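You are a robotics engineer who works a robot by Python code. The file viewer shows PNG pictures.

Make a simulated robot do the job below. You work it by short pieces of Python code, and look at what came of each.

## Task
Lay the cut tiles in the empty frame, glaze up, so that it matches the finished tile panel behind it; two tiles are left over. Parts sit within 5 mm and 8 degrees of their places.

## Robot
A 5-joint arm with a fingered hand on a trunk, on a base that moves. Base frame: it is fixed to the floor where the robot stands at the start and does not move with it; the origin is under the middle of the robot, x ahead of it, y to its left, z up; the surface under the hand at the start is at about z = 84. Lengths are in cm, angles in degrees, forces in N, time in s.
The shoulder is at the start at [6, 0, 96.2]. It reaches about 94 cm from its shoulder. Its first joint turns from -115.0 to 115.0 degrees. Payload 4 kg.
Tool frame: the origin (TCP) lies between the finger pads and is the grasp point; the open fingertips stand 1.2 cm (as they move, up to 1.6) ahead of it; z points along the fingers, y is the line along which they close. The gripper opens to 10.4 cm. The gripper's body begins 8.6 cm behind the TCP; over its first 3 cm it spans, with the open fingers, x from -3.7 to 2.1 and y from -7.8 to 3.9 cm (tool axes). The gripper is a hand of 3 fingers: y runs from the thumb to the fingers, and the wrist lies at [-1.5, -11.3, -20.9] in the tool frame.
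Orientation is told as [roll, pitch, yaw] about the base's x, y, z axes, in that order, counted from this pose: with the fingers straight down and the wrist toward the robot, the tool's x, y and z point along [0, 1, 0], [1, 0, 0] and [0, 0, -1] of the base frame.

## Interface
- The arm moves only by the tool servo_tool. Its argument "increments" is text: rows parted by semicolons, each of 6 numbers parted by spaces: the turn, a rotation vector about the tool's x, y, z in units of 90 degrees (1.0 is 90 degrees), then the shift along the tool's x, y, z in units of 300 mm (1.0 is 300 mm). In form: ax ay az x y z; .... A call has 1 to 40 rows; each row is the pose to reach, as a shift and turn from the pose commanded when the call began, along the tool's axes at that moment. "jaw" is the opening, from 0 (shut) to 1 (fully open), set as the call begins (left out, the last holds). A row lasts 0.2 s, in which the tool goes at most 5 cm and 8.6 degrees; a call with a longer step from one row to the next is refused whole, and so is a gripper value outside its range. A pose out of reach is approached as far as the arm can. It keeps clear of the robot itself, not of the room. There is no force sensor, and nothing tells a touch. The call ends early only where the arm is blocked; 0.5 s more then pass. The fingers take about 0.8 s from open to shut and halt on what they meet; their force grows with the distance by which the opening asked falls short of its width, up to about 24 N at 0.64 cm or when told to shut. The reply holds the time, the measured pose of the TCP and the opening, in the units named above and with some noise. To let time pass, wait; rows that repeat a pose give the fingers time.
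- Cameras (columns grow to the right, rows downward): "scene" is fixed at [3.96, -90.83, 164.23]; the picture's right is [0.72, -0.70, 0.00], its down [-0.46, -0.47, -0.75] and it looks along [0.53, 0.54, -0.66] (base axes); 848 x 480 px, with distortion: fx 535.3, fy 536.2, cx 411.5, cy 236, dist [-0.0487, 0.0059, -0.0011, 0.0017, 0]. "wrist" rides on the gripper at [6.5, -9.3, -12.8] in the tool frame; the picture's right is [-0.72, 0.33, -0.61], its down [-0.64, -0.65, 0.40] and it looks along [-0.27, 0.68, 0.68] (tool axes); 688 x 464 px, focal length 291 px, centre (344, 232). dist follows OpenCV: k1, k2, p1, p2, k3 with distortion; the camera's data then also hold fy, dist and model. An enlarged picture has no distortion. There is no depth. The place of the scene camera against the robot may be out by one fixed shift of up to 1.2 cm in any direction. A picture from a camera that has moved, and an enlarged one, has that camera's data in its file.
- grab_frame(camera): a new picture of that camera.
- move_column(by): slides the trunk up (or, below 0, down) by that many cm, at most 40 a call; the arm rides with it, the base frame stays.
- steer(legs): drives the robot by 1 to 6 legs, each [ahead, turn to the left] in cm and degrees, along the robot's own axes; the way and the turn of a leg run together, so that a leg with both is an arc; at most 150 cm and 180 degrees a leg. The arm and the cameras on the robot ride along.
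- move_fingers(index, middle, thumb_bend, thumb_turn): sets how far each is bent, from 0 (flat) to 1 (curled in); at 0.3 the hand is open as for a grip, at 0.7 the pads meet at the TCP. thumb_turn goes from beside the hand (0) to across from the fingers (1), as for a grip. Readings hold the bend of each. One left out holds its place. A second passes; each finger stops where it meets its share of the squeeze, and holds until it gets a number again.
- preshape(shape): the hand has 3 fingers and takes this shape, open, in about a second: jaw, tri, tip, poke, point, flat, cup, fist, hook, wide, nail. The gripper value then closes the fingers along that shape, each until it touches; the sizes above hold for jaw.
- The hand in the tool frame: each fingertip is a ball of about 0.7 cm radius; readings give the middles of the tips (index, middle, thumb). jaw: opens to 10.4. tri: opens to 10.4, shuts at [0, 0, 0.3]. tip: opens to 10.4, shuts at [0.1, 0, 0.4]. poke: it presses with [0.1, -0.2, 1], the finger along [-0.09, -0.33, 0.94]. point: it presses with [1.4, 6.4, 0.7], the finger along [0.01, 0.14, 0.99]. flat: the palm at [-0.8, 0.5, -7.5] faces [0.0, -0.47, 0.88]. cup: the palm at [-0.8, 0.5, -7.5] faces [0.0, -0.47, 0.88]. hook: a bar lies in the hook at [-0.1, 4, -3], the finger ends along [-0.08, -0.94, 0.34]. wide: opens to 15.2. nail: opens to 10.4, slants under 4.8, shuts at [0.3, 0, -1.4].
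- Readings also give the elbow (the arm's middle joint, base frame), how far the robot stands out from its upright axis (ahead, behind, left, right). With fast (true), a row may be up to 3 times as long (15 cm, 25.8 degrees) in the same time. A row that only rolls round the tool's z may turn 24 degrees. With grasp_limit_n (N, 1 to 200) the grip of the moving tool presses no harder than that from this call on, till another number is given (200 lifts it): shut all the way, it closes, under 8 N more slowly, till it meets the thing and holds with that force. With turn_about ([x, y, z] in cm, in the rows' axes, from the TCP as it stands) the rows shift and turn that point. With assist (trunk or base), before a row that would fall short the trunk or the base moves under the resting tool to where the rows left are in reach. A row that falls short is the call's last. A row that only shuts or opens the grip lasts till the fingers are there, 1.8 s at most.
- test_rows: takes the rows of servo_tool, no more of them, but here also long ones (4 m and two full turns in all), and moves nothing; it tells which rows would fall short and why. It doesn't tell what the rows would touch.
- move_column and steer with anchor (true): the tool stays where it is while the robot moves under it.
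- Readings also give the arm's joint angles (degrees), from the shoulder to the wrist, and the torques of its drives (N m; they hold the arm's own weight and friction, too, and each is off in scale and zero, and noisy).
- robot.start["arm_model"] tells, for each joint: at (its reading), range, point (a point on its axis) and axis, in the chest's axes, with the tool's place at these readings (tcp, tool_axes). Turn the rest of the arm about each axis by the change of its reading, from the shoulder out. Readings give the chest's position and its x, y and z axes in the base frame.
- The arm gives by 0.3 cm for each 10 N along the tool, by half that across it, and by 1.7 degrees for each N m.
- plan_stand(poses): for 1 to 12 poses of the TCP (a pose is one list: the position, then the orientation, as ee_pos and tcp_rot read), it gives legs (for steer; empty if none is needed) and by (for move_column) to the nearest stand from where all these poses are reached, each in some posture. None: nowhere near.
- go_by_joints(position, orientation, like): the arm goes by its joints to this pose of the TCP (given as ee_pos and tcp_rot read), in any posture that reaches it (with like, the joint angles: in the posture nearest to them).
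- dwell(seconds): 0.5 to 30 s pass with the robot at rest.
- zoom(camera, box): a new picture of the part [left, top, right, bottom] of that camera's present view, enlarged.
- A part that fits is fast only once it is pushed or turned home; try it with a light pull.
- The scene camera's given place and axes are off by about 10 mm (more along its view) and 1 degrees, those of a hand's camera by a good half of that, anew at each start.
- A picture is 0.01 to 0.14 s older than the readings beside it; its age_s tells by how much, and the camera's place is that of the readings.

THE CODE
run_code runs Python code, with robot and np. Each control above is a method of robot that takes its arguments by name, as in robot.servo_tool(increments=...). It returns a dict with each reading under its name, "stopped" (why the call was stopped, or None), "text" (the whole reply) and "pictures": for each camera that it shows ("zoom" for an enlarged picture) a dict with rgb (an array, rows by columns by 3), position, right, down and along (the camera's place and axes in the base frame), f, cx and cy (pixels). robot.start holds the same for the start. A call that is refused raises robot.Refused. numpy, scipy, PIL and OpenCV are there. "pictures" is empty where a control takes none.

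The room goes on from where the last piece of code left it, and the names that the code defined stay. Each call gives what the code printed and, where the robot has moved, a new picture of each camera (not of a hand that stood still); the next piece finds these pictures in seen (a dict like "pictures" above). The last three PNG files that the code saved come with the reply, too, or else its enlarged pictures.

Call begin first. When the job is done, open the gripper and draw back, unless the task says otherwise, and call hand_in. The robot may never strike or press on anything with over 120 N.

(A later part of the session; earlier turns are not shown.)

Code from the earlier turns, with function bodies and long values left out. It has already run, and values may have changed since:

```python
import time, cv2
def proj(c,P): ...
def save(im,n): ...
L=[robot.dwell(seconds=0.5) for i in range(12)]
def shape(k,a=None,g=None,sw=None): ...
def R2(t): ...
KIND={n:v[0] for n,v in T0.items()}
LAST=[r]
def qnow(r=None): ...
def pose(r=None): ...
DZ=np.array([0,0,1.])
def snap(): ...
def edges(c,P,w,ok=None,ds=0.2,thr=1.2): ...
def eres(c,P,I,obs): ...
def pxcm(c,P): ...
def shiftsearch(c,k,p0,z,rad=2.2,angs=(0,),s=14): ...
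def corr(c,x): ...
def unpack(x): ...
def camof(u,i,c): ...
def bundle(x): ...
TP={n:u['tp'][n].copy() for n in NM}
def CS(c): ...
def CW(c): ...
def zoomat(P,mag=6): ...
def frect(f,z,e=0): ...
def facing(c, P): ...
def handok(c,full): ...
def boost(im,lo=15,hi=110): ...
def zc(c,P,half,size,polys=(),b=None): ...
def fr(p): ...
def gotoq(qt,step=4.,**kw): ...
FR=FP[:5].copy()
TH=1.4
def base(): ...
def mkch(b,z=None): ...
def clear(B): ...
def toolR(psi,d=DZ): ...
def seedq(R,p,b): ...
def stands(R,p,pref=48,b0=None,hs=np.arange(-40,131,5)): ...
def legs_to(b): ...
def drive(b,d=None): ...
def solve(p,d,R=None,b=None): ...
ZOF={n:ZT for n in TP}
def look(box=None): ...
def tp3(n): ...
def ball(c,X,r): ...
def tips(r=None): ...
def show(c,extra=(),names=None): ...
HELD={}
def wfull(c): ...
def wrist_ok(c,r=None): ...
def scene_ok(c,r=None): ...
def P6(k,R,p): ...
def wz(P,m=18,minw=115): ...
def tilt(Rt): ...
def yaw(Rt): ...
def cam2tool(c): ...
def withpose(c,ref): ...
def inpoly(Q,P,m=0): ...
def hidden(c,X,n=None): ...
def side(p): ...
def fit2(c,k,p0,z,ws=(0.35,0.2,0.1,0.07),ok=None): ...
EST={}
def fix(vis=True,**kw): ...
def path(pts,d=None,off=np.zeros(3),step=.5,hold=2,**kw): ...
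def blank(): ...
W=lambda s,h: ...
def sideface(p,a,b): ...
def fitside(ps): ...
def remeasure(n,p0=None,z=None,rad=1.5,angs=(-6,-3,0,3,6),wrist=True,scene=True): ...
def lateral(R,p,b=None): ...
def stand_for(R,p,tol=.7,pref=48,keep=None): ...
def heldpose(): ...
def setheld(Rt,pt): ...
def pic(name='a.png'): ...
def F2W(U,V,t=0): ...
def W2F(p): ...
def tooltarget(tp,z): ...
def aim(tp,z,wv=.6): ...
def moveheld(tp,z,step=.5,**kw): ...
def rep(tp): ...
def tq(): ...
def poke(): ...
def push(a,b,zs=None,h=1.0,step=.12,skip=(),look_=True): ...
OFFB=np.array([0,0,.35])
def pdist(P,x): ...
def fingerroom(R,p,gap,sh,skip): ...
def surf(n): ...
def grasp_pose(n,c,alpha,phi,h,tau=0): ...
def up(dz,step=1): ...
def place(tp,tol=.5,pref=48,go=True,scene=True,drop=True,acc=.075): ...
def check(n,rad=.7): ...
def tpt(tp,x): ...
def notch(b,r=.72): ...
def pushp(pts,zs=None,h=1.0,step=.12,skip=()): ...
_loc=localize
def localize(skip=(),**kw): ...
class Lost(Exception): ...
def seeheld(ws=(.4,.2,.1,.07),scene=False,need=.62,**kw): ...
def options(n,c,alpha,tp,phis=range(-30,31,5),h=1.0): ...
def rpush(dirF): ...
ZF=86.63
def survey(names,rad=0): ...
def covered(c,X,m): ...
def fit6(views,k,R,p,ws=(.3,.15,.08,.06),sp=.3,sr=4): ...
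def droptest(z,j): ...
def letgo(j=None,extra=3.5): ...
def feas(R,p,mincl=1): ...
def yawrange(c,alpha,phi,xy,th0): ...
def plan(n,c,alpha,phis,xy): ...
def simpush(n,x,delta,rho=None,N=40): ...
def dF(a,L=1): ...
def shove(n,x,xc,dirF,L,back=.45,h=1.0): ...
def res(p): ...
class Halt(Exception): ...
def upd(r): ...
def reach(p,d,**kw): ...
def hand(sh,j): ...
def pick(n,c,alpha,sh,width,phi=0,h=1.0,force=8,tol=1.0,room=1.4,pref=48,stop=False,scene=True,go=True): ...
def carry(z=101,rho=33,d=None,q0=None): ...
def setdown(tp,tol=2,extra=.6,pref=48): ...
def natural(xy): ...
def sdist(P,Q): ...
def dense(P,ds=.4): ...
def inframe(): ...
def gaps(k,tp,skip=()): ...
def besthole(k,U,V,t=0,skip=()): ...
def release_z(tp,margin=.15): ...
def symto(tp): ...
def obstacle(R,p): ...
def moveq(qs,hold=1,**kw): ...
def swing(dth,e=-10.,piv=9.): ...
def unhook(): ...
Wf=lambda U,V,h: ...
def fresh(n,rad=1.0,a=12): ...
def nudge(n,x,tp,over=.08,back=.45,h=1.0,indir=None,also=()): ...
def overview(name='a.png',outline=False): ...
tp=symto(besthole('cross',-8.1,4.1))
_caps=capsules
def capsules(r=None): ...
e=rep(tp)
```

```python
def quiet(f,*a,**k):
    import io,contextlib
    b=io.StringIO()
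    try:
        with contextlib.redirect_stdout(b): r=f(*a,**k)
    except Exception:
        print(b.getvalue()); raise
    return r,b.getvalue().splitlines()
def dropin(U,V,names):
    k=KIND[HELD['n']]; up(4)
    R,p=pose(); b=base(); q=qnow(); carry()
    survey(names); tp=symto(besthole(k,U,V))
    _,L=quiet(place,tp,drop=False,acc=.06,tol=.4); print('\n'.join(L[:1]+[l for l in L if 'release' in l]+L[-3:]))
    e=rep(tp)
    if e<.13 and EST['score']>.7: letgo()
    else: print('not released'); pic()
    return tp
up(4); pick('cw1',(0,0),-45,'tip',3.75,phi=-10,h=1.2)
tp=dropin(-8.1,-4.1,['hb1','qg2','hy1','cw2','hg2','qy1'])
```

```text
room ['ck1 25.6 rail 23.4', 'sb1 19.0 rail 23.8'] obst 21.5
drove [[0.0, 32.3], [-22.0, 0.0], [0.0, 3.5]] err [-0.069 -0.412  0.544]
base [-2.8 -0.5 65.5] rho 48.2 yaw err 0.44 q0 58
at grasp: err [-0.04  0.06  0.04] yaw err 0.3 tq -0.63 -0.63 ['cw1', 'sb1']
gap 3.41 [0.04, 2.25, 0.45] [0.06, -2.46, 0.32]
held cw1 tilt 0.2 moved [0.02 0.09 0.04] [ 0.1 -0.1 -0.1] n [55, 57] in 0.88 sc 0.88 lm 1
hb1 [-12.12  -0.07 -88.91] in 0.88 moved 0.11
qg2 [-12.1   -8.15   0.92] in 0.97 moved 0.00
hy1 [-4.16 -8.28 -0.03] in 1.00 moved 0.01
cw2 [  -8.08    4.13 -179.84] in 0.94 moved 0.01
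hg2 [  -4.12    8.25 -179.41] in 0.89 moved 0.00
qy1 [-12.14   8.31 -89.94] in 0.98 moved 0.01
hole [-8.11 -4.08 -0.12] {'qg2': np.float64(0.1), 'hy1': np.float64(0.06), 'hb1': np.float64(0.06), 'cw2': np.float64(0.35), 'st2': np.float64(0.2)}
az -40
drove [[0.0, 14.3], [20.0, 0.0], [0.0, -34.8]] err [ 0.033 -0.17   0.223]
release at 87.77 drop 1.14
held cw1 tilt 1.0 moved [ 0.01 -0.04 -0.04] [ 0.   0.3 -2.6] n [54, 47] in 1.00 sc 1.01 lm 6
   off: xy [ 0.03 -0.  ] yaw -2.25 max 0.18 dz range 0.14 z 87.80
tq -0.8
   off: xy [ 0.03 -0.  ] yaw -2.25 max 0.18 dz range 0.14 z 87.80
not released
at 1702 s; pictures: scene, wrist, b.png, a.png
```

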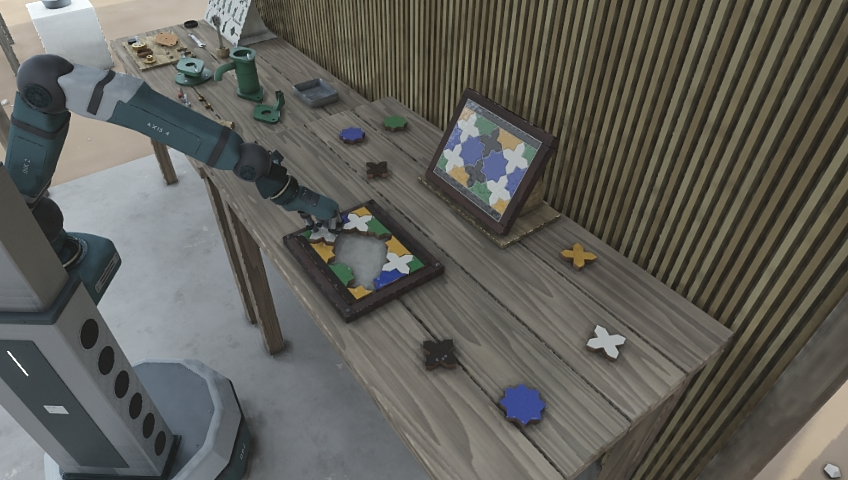

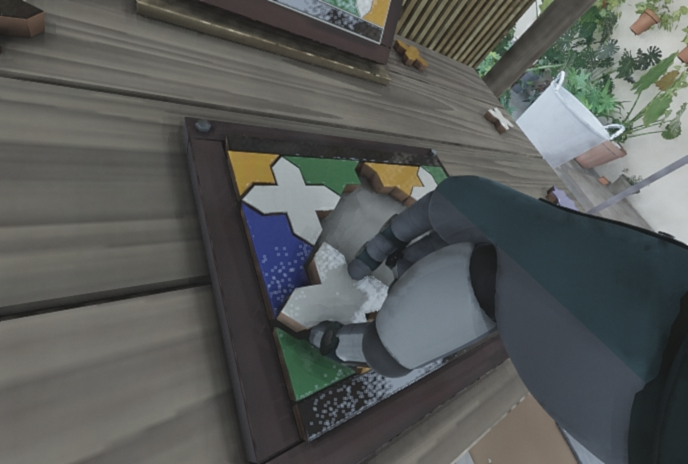

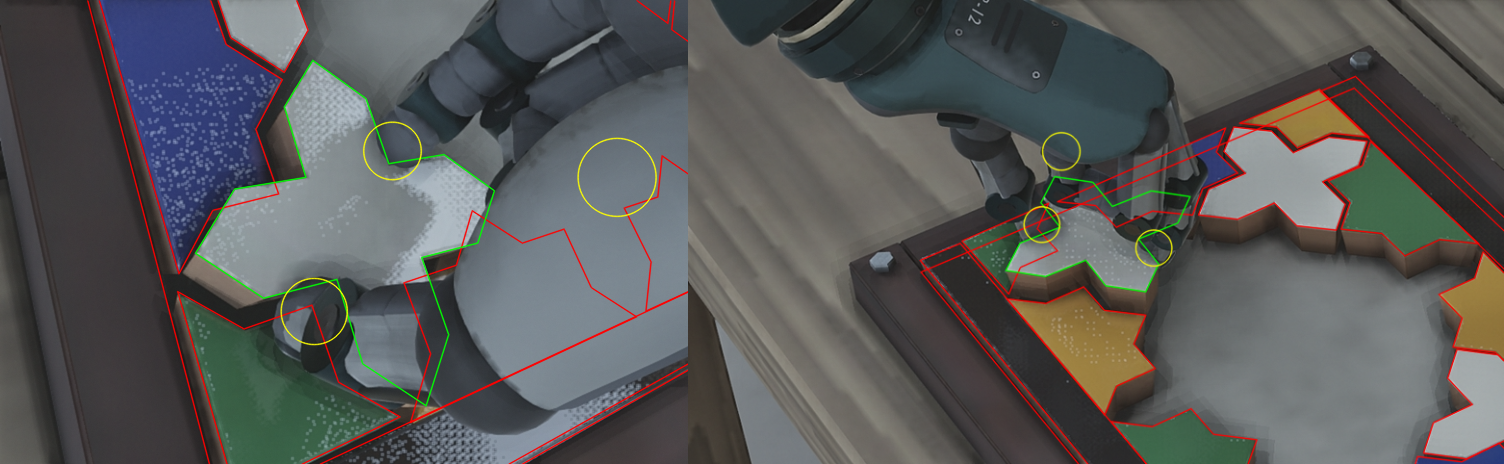

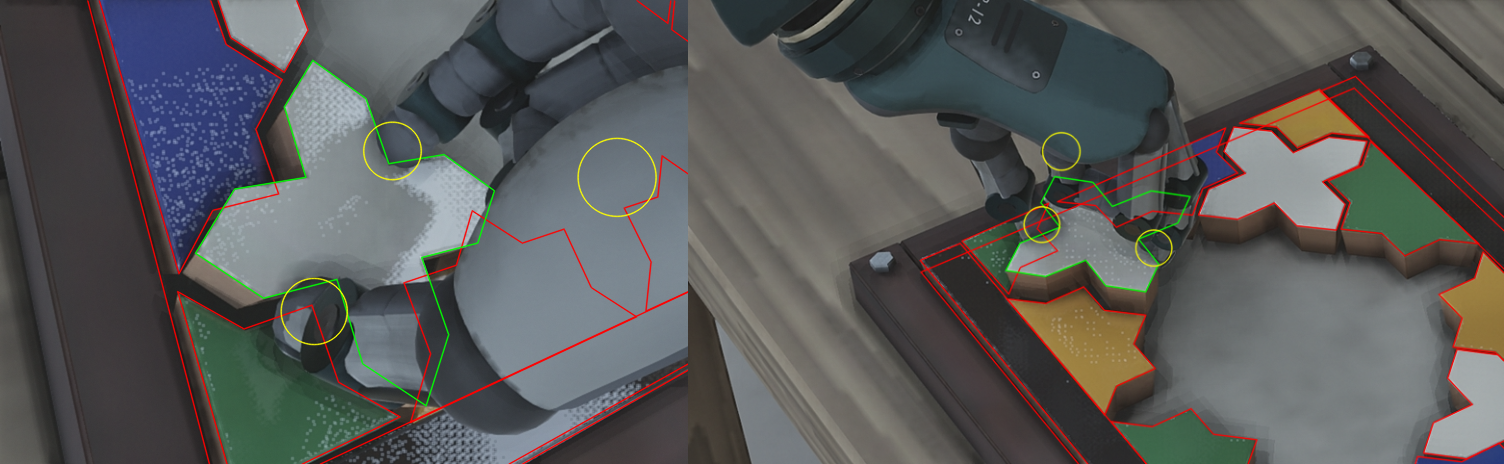

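```python
print('\n'.join(L) if 'L' in dir() and isinstance(L,list) and L and isinstance(L[0],str) else '')
def settle(tp,tries=4):
    k=KIND[HELD['n']]
    for i in range(tries):
        zr=release_z(tp); Rt,pt=heldpose(); e=rep(tp)
        if e<.1 and abs(pt[2]-zr)<.09: return True
        if e>.15 and pt[2]<ZF+TH+.1: moveheld(tp,ZF+TH+.25); seeheld(scene=True,ws=(.2,.1,.07)); rep(tp)
        moveheld(tp,zr,step=.15); seeheld(scene=True,ws=(.2,.1,.07))
    return rep(tp)<.12
seeheld(scene=True,ws=(.2,.1,.07))
if settle(tp): letgo()
else: pic()
```

```text
held cw1 tilt 1.0 moved [ 0.   -0.01 -0.  ] [0.  0.  0.1] n [54, 47] in 1.00 sc 1.00 lm 6
   off: xy [ 0.04 -0.01] yaw -2.18 max 0.19 dz range 0.14 z 87.80
held cw1 tilt 0.2 moved [-0.01  0.02  0.02] [ 0.4 -0.1 -0.3] n [53, 46] in 1.00 sc 1.00 lm 6
   off: xy [-0.05 -0.05] yaw -0.54 max 0.10 dz range 0.02 z 88.32
held cw1 tilt 0.6 moved [ 0.01 -0.05 -0.02] [-0.   0.1  2.4] n [52, 45] in 1.00 sc 0.99 lm 6
   off: xy [-0.03  0.04] yaw 2.20 max 0.19 dz range 0.07 z 87.82
held cw1 tilt 1.0 moved [-0.04  0.03  0.05] [-0.2 -0.1  1. ] n [53, 45] in 0.99 sc 0.97 lm 6
   off: xy [ 0.   -0.01] yaw 1.22 max 0.09 dz range 0.12 z 88.24
held cw1 tilt 1.3 moved [-0.    0.01  0.01] [-0.  0. -0.] n [53, 45] in 1.00 sc 1.00 lm 6
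   off: xy [ 0.04 -0.03] yaw 0.57 max 0.09 dz range 0.16 z 87.83
cw1 at [ 52.407 -13.473  -8.63 ] n [136, 108] in 0.99
  free fit: dz 0.02 tilt 0.2 n [136, 108] in 1.00 | in frame [-8.2  -4.19 89.87]
at 1710 s; pictures: scene, wrist, a.png
```

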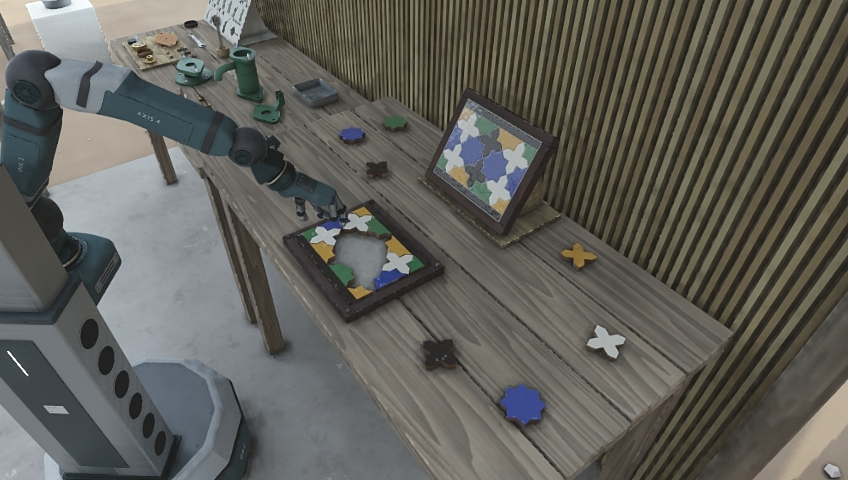

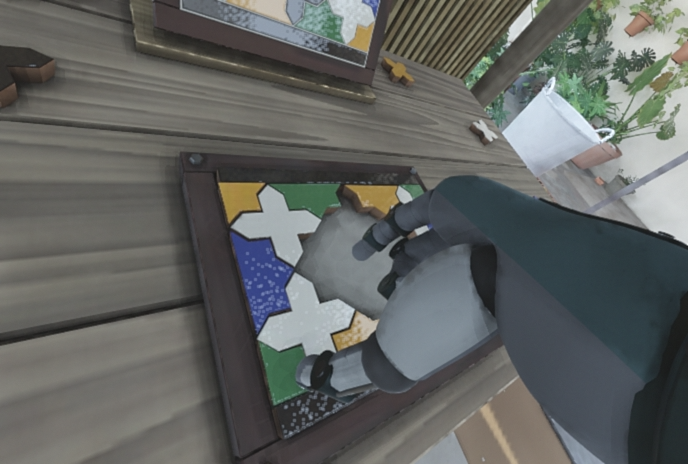

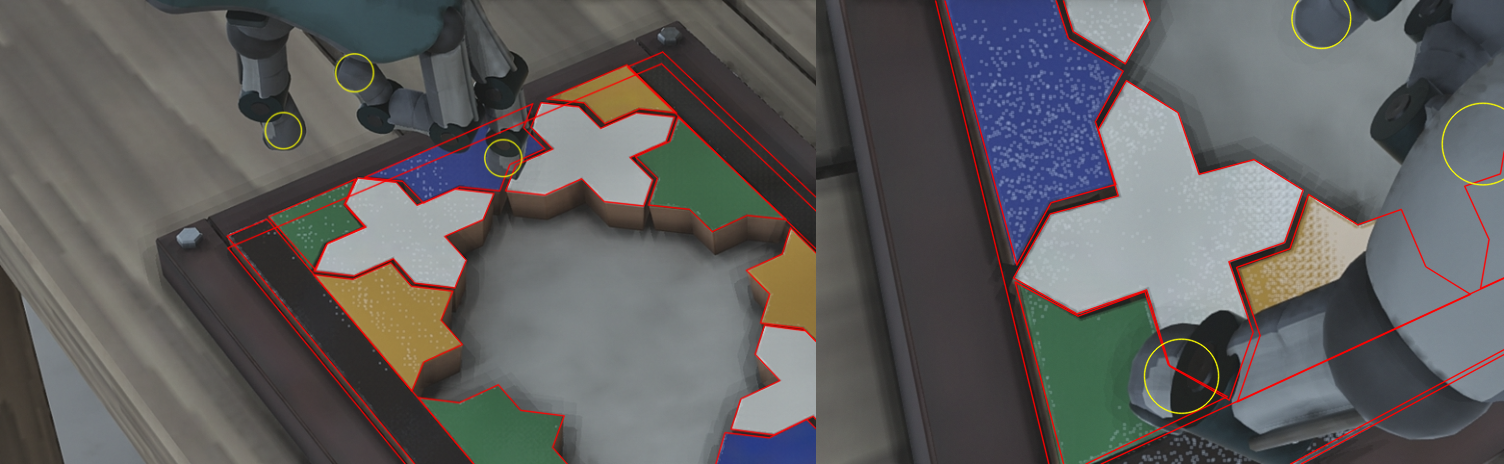

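```python
def dropin(U,V,names):
    k=KIND[HELD['n']]; up(4); carry()
    if names: survey(names)
    tp=symto(besthole(k,U,V))
    _,L=quiet(place,tp,drop=False,acc=.08,tol=.4); print('\n'.join(L[:1]+[l for l in L if 'release' in l]+L[-3:]))
    ok,L=quiet(settle,tp); print('\n'.join(L[-2:]))
    if ok and EST['score']>.65: letgo()
    else: print('not released'); pic()
    return tp
up(4); pick('ck1',(0,0),-45,'tip',3.75,phi=-10,h=1.2)
tp=dropin(0,4.13,['hg2','hy2','cw2','cw3','cw1','hb1','hy1'])
```

```text
room ['sb1 14.3 rail 14.0', 'sb1 16.9 rail 14.8'] obst 6.1
base [ 7.4 25.7 45.1] rho 61.7 yaw err -0.02 q0 71
at grasp: err [ 0.05 -0.05 -0.04] yaw err -0.0 tq -0.6 -0.71 ['ck1', 'sg']
gap 3.31 [0.06, 2.18, 0.44] [0.0, -2.55, 0.31]
held ck1 tilt 1.3 moved [0.09 0.01 0.02] [ 1.  -0.9  0.8] n [57, 49] in 0.99 sc 0.98 lm 2
hg2 [  -4.12    8.25 -179.4 ] in 0.88 moved 0.00
hy2 [  4.12   8.11 179.29] in 0.96 moved 0.00
cw2 [  -8.07    4.12 -179.82] in 0.93 moved 0.01
cw3 [ 8.19  4.15 88.96] in 1.00 moved 0.00
cw1 [-8.22 -4.18 89.82] in 1.00 moved 0.03
hb1 [-12.13  -0.04 -89.25] in 0.92 moved 0.03
hy1 [-4.16 -8.27 -0.02] in 1.00 moved 0.00
hole [ 0.01  4.06 -0.3 ] {'hg2': np.float64(0.21), 'hy2': np.float64(0.17), 'cw2': np.float64(0.22), 'cw3': np.float64(0.37), 'st1': np.float64(0.22)}
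az -43
base [ 1.6 20.  45.2] rho 59.3 yaw err -0.04 q0 88
release at 87.86 drop 1.23
held ck1 tilt 0.5 moved [-0.01  0.03  0.02] [ 0.4 -0.7 -0.2] n [52, 46] in 0.92 sc 0.89 lm 6
   off: xy [ 0.02 -0.06] yaw -0.19 max 0.08 dz range 0.06 z 87.90
tq -0.67
   off: xy [ 0.02 -0.06] yaw -0.19 max 0.08 dz range 0.06 z 87.90
ck1 at [ 59.533 -22.859 -12.82 ] n [84, 77] in 0.53
  free fit: dz -0.02 tilt 1.1 n [88, 76] in 0.49 | in frame [ 0.03  4.25 85.68]
at 1745 s; pictures: scene, wrist, b.png, a.png
```

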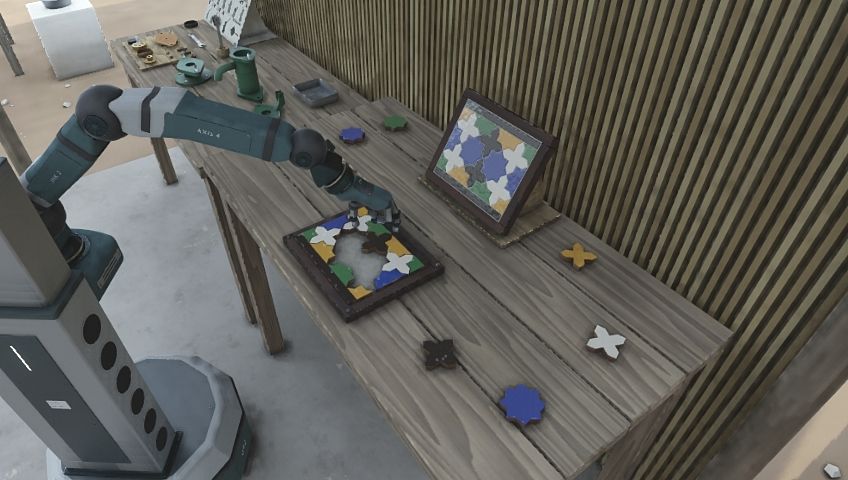

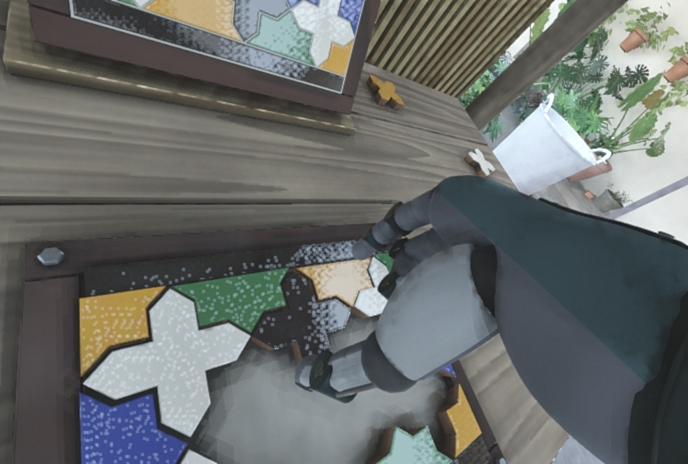

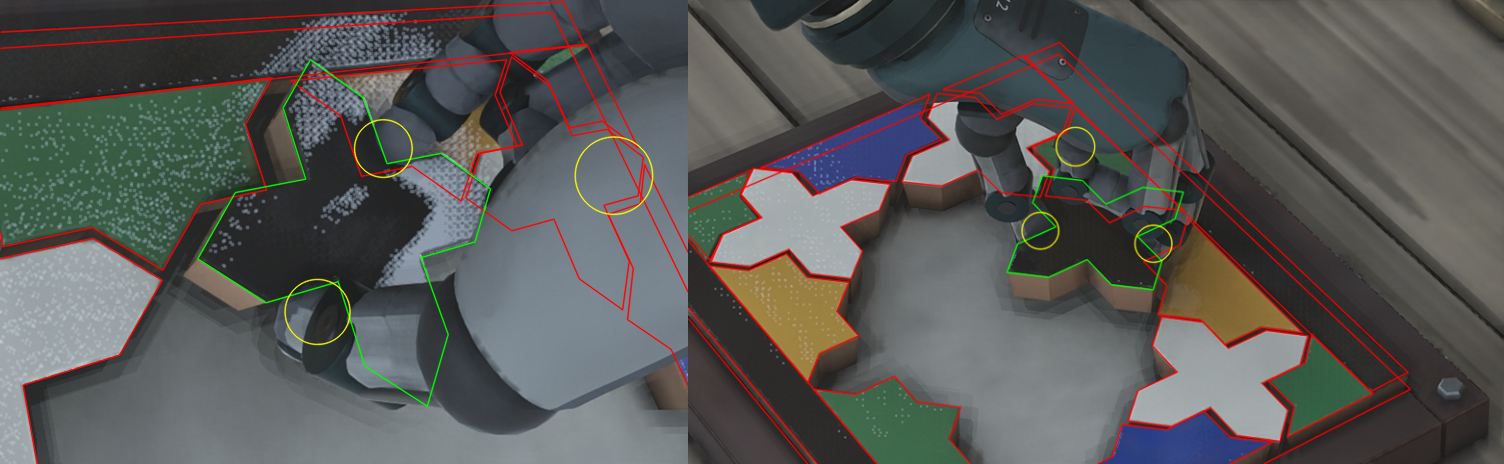

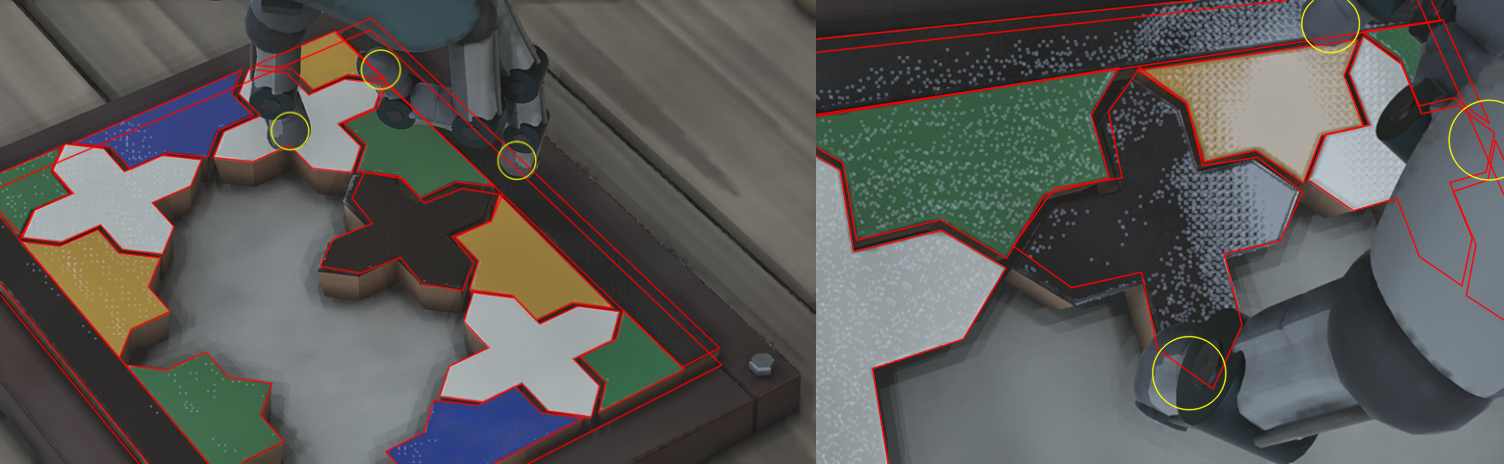

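```python
def covered(c,X,m):
    if m[:2]!='ck' or ZOF[m]<86: return np.zeros(len(X),bool)
    return np.min([sdist(tp3(o),X) for o in inframe() if o!=m],0)<.55
def localize(skip=(),**kw): return _loc(skip=list(skip)+['st1','st2']+[m for m in ('ck1','ck2') if ZOF[m]>86],**kw)
TP['ck1']=F2W(0,4.08,90); up(5); carry(); survey(['ck1']); survey(['ck1'])
pick('ck2',(0,0),-45,'tip',3.75,phi=-10,h=1.2)
tp=dropin(0,-4.13,['hg1','hy1','cw1','hy2','hg2'])
```

```text
ck1 [-0.04  4.01 89.46] in 0.83 moved 0.08
ck1 [-0.04  4.01 89.44] in 0.87 moved 0.00
room ['sb2 16.3 rail 14.5', 'sb2 10.8 rail 18.2'] obst 31.3
drove [[0.0, 31.6], [-52.9, 0.0], [0.0, -31.7]] err [-0.359  0.54  -0.024]
base [-10.8 -31.1  45. ] rho 48.6 yaw err -0.38 q0 72
at grasp: err [-0.   -0.07  0.01] yaw err -0.0 tq -0.64 -0.65 ['ck2', 'cw4']
gap 3.3 [-0.02, 2.31, 0.39] [0.02, -2.52, 0.3]
held ck2 tilt 0.7 moved [ 0.04 -0.03 -0.06] [-0.5  0.3  1.5] n [52, 48] in 0.92 sc 0.88 lm 1
hg1 hidden
hy1 hidden
cw1 [-8.22 -4.18 89.82] in 1.00 moved 0.00
hy2 [  4.12   8.11 179.2 ] in 1.00 moved 0.00
hg2 [  -4.17    8.27 -179.4 ] in 0.92 moved 0.05
hole [-0.03 -4.09 -0.24] {'hy1': np.float64(0.22), 'hg1': np.float64(0.18), 'cw1': np.float64(0.35), 'ck1': np.float64(0.25), 'st2': np.float64(0.19)}
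az -42
drove [[0.0, 31.3], [45.0, 0.0], [0.0, -36.3]] err [ 0.183 -0.113 -0.319]
release at 87.86 drop 1.23
held ck2 tilt 0.9 moved [0.01 0.04 0.  ] [ 0.4 -0.3  0. ] n [54, 47] in 0.93 sc 0.93 lm 6
   off: xy [-0.02 -0.02] yaw 0.33 max 0.05 dz range 0.11 z 87.77
tq -0.76
   off: xy [-0.02 -0.02] yaw 0.33 max 0.05 dz range 0.11 z 87.77
ck2 at [ 51.06  -21.619  -9.673] n [93, 76] in 0.62
  free fit: dz 0.02 tilt 1.8 n [122, 80] in 0.68 | in frame [ 0.06 -4.32 88.83]
at 1788 s; pictures: scene, wrist, b.png, a.png
```

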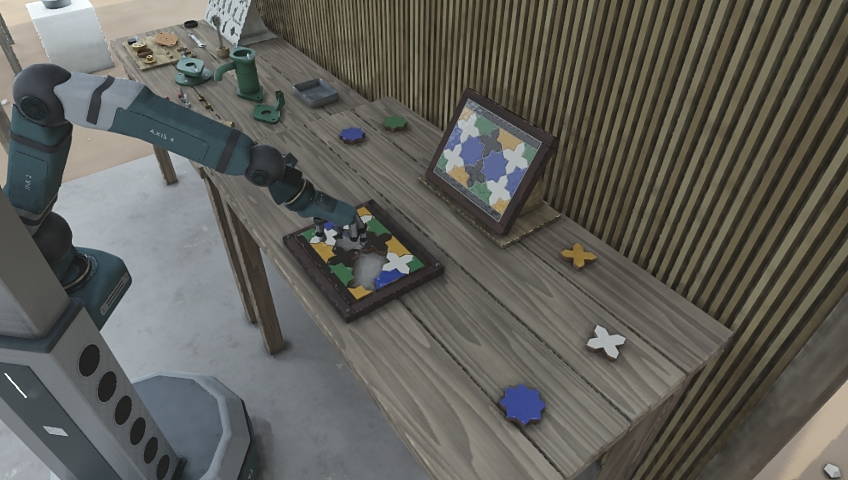

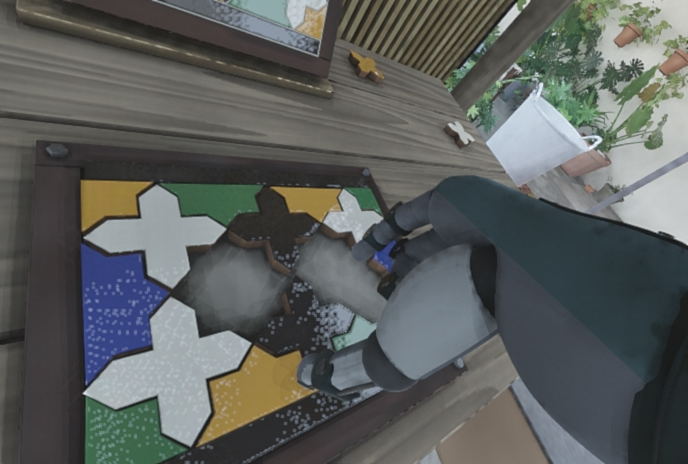

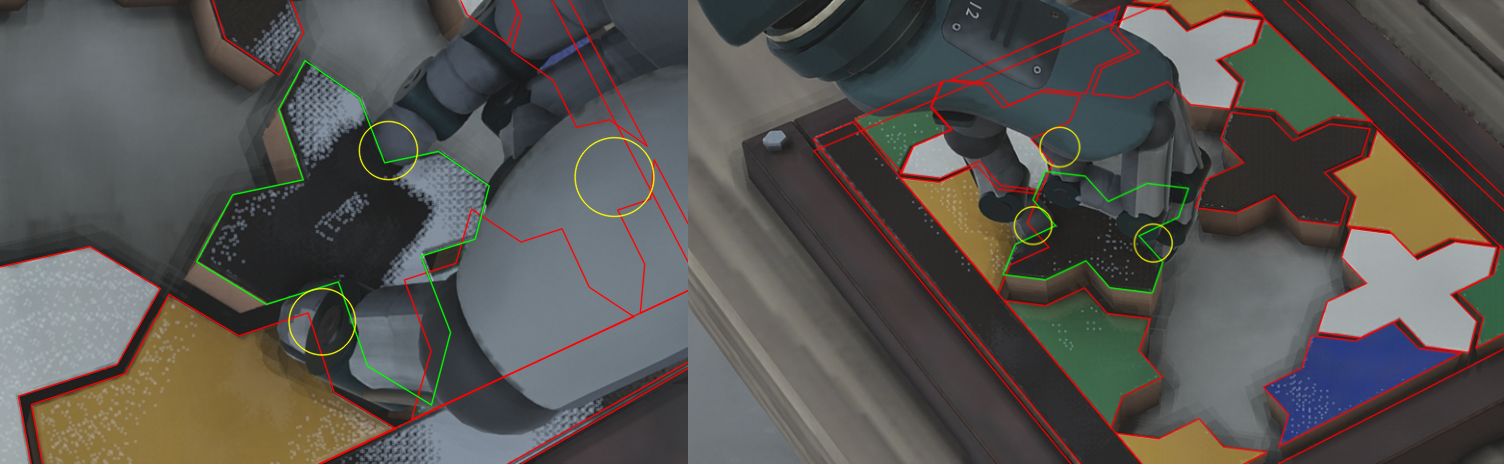

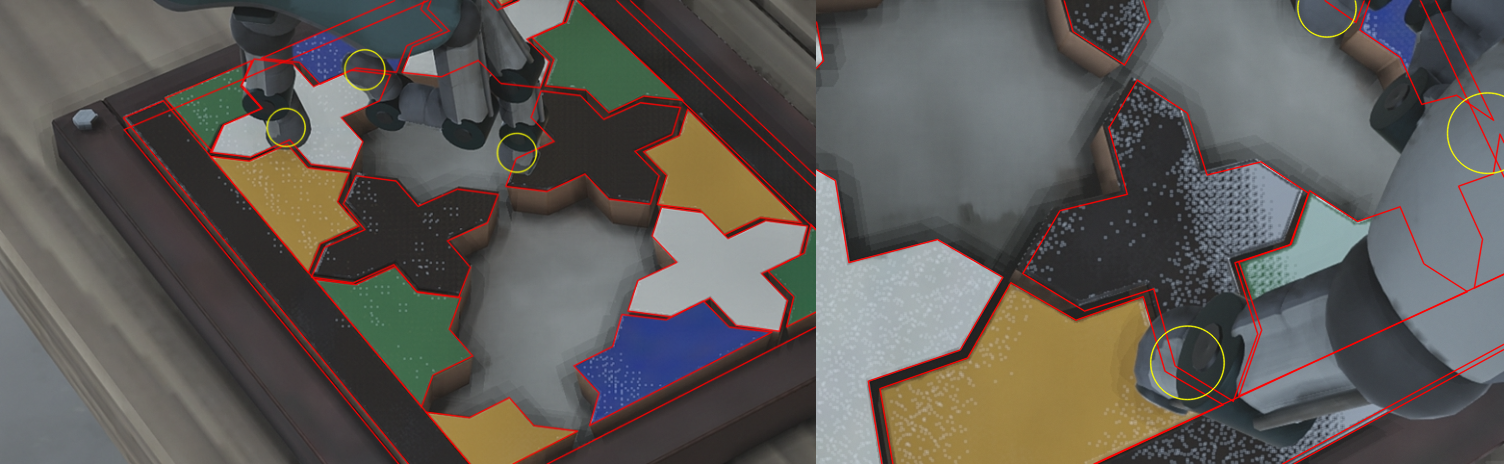

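```python
up(4); carry()
TP['ck2']=F2W(0,-4.15,90)
overview('a.png')
```

```text
at 1791 s; pictures: scene, wrist, a.png
```

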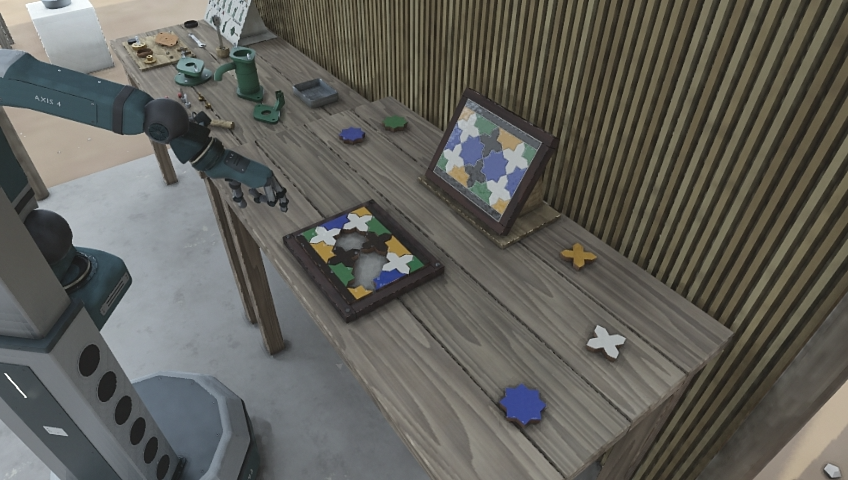

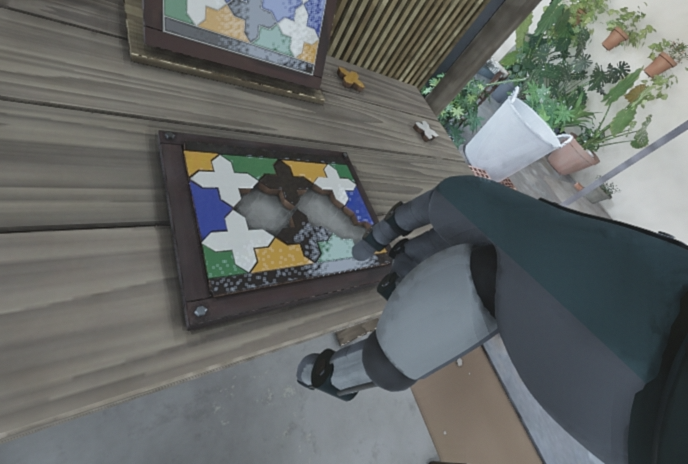

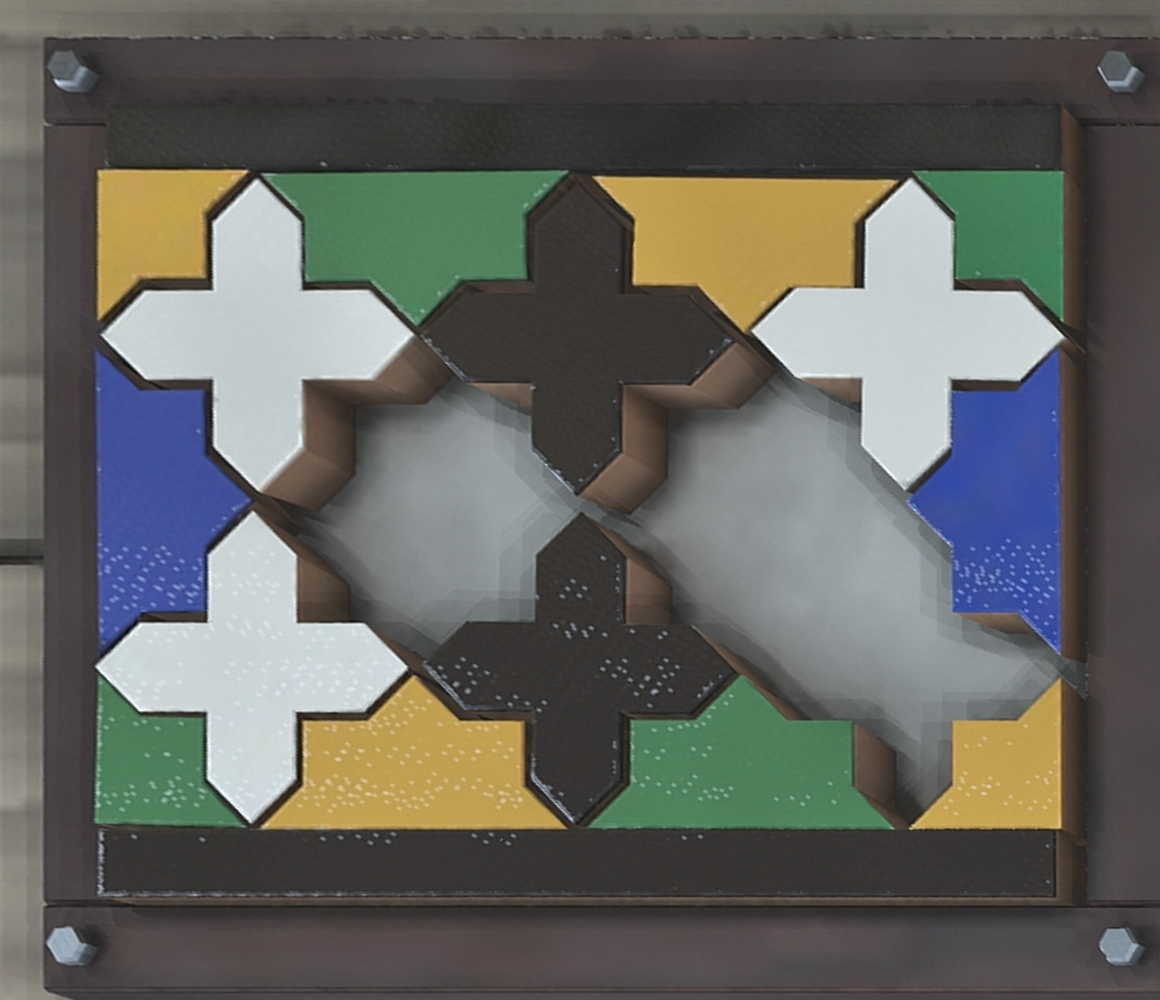

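```python
survey(['ck2','ck1','cw4','sb1','sb2'])
for al in (-45,-135):
    plan('cw4',(0,0),al,[-10,0,10,15,20,25,30],(52,-50))
z=robot.zoom(camera='scene',box=[400,80,580,250])
```

```text
ck2 [-0.04 -4.2  88.67] in 0.98 moved 0.06
ck1 [-0.04  4.01 89.41] in 0.86 moved 0.00
cw4 [ 46.84  24.55 155.06] in 1.00 moved 0.01
sb1 [-44.29  23.94 108.65] in 0.96 moved 0.01
sb2 [ 47.1    2.89 139.25] in 1.00 moved 0.00
cw4 phi -10 pick None yaw now 57 place range None
cw4 phi 0 pick None yaw now 57 place range None
cw4 phi 10 pick None yaw now 57 place range None
cw4 phi 15 pick None yaw now 57 place range None
cw4 phi 20 pick az -13 rho 57 cl 4 yaw now 57 place range [ 9. 81.]
cw4 phi 25 pick az -18 rho 57 cl 3 yaw now 57 place range [12. 87.]
cw4 phi 30 pick az -22 rho 60 cl 6 yaw now 57 place range [15. 90.]
cw4 phi -10 pick None yaw now 57 place range None
cw4 phi 0 pick None yaw now 57 place range None
cw4 phi 10 pick None yaw now 57 place range None
cw4 phi 15 pick None yaw now 57 place range None
cw4 phi 20 pick None yaw now 57 place range None
cw4 phi 25 pick None yaw now 57 place range None
cw4 phi 30 pick None yaw now 57 place range None
at 1791 s; pictures: 3300_zoom.png, 3301_zoom.png, 3302_zoom.png
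```

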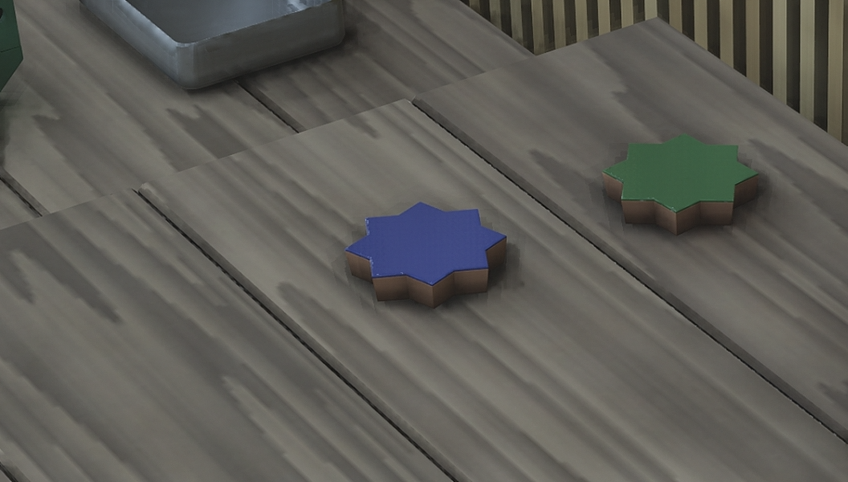

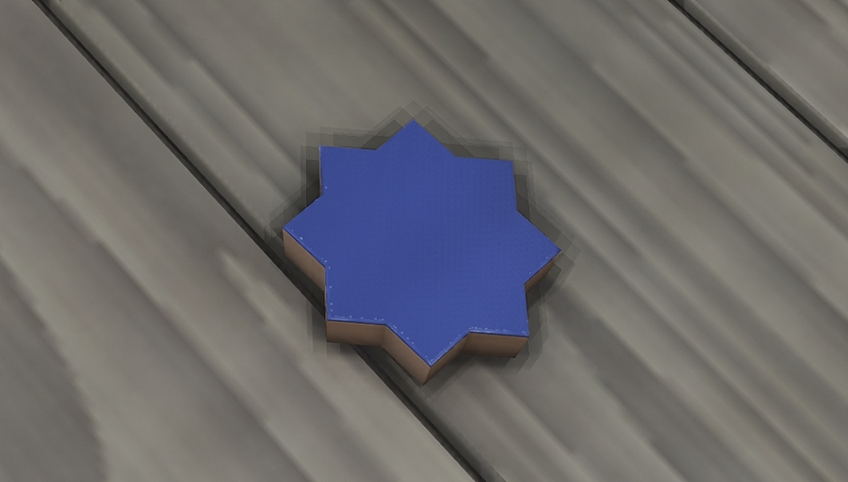

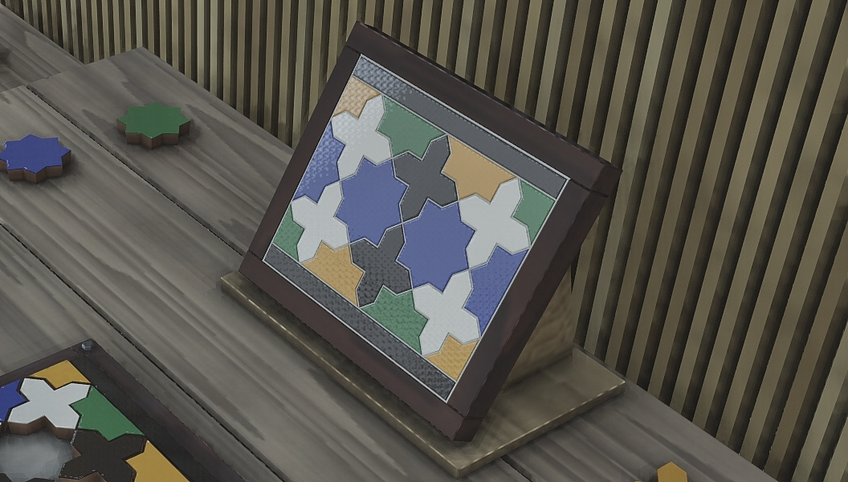

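```python
tp=besthole('star',-4.07,0)
for al in (-22.5,22.5,-67.5):
    plan('sb1',(0,0),al,[-15,-10,-5,0],tp[:2])
print(shape('star').round(2)); print(OFFB)
```

```text
hole [-4.07  0.01 -0.44] {'hy1': np.float64(0.43), 'hb1': np.float64(0.2), 'hg2': np.float64(0.41), 'cw1': np.float64(0.23), 'cw2': np.float64(0.1), 'ck1': np.float64(0.1), 'ck2': np.float64(0.19)}
sb1 phi -15 pick az 7 rho 62 cl 5 yaw now 10 place range [-59.  40.]
sb1 phi -10 pick az 1 rho 62 cl 4 yaw now 10 place range [-53.  46.]
sb1 phi -5 pick az -6 rho 62 cl 5 yaw now 10 place range [-47.  52.]
sb1 phi 0 pick az -12 rho 62 cl 4 yaw now 10 place range [-38.  61.]
sb1 phi -15 pick None yaw now 10 place range None
sb1 phi -10 pick None yaw now 10 place range None
sb1 phi -5 pick None yaw now 10 place range None
sb1 phi 0 pick None yaw now 10 place range None
sb1 phi -15 pick None yaw now 10 place range None
sb1 phi -10 pick None yaw now 10 place range None
sb1 phi -5 pick None yaw now 10 place range None
sb1 phi 0 pick None yaw now 10 place range None
[[ 3.93 -0.  ]
 [ 2.78  1.15]
 [ 2.78  2.78]
 [ 1.15  2.78]
 [ 0.    3.93]
 [-1.15  2.78]
 [-2.78  2.78]
 [-2.78  1.15]
 [-3.93  0.  ]
 [-2.78 -1.15]
 [-2.78 -2.78]
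 [-1.15 -2.78]
 [-0.   -3.93]
 [ 1.15 -2.78]
 [ 2.78 -2.78]
 [ 2.78 -1.15]]
[0.   0.   0.35]
at 1791 s; pictures: none, as the robot has not moved
```

```python
pick('sb1',(0,0),-22.5,'tip',6.15,phi=-10,h=1.2,tol=1.0,room=1.4); pic()
```

```text
room ['sg 14.9 rail 31.1', 'sg 5.4 rail 34.0'] obst 16.3
drove [[0.0, -55.6], [7.4, 0.0], [0.0, 60.9]] err [ 0.092 -0.066 -0.822]
base [ 7.2 10.4 44.2] rho 61.8 yaw err 0.12 q0 44
at grasp: err [ 0.08  0.02 -0.08] yaw err 0.0 tq -0.54 -0.6 ['sb1', 'sg']
gap 5.51 [0.01, 3.11, 0.32] [-0.04, -3.91, 0.34]
held sb1 tilt 0.8 moved [-0.16  0.05 -0.04] [ 0.6 -0.2  0.3] n [60, 54] in 0.98 sc 0.96 lm 1
at 1813 s; pictures: scene, wrist, a.png
```

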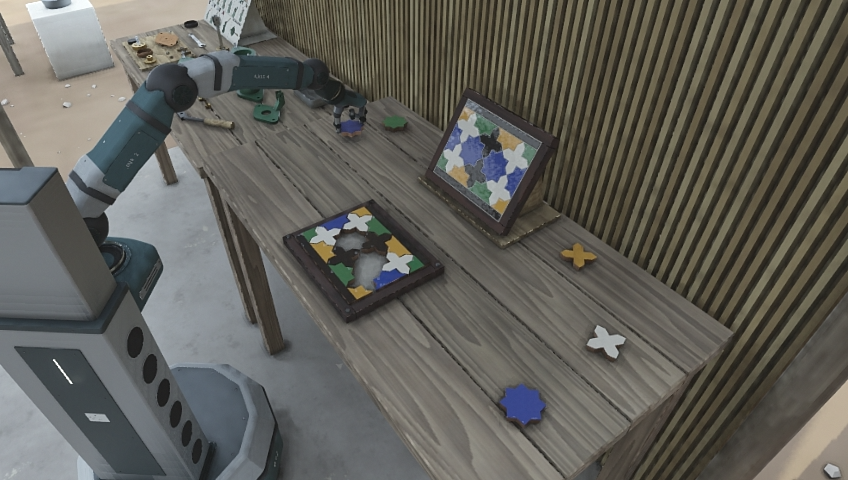

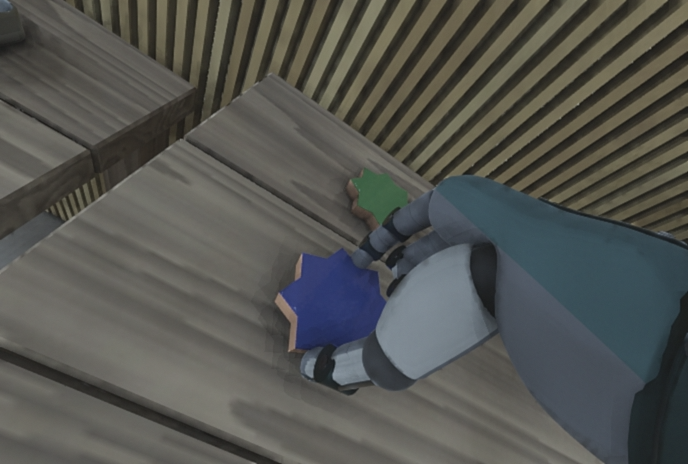

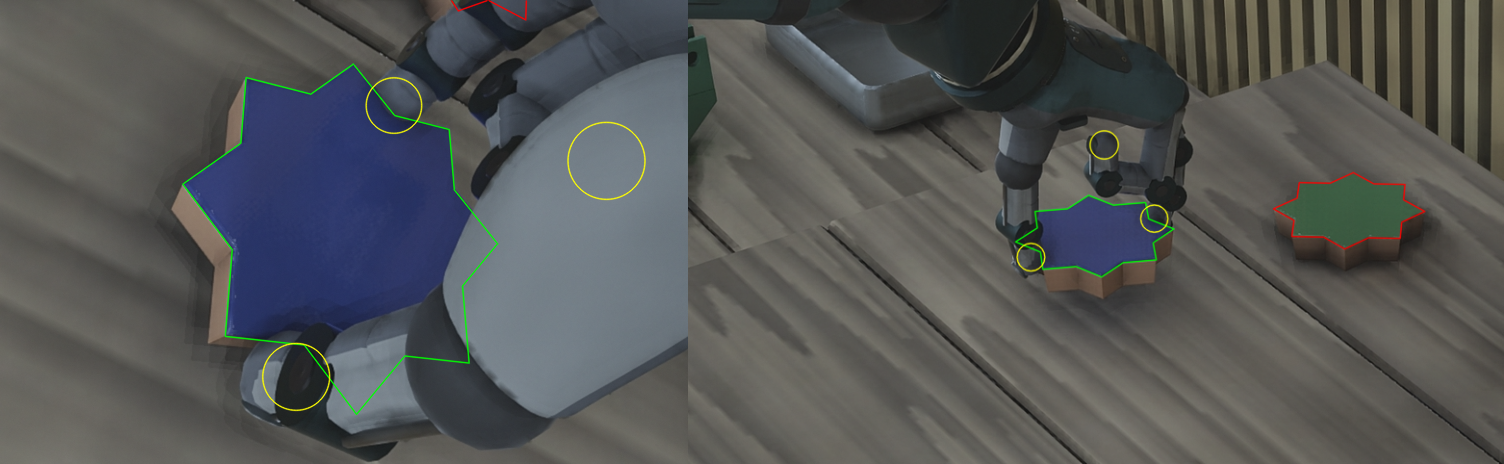

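```python
up(4); carry(); seeheld()
tp=symto(besthole('star',-4.07,0))
place(tp,drop=False,acc=.08,tol=.4)
ok=settle(tp); print(ok,EST['score']); pic()
```

```text
held sb1 tilt 1.4 moved [-0.   -0.02  0.06] [ 0.6 -0.3  0.1] n [61] in 1.00 sc 1.00 lm 0
hole [-4.07  0.01 -0.44] {'hy1': np.float64(0.43), 'hb1': np.float64(0.2), 'hg2': np.float64(0.41), 'cw1': np.float64(0.23), 'cw2': np.float64(0.1), 'ck1': np.float64(0.1), 'ck2': np.float64(0.19)}
az -20
base [-6.7 -3.  44.1] rho 49.7 yaw err -0.26 q0 64
held sb1 tilt 1.3 moved [ 0.02  0.04 -0.02] [ 1.3 -0.2  0.2] n [60, 62] in 0.92 sc 0.91 lm 6
   off: xy [ 0.06 -0.04] yaw -0.02 max 0.08 dz range 0.17 z 90.41
release at 87.92 drop 1.29
held sb1 tilt 1.0 moved [ 0.01 -0.   -0.02] [-0.  -0.1  0.1] n [61, 54] in 0.98 sc 0.98 lm 6
   off: xy [-0.03 -0.08] yaw 0.33 max 0.11 dz range 0.13 z 88.38
held sb1 tilt 0.9 moved [-0.01 -0.02  0.01] [-0.1 -0.  -0. ] n [61, 58] in 0.98 sc 0.98 lm 6
   off: xy [-0.    0.05] yaw 0.32 max 0.07 dz range 0.13 z 87.93
tq -0.76
   off: xy [-0.    0.05] yaw 0.32 max 0.07 dz range 0.13 z 87.93
True 0.9800000000000001
at 1826 s; pictures: scene, wrist, b.png, a.png
```

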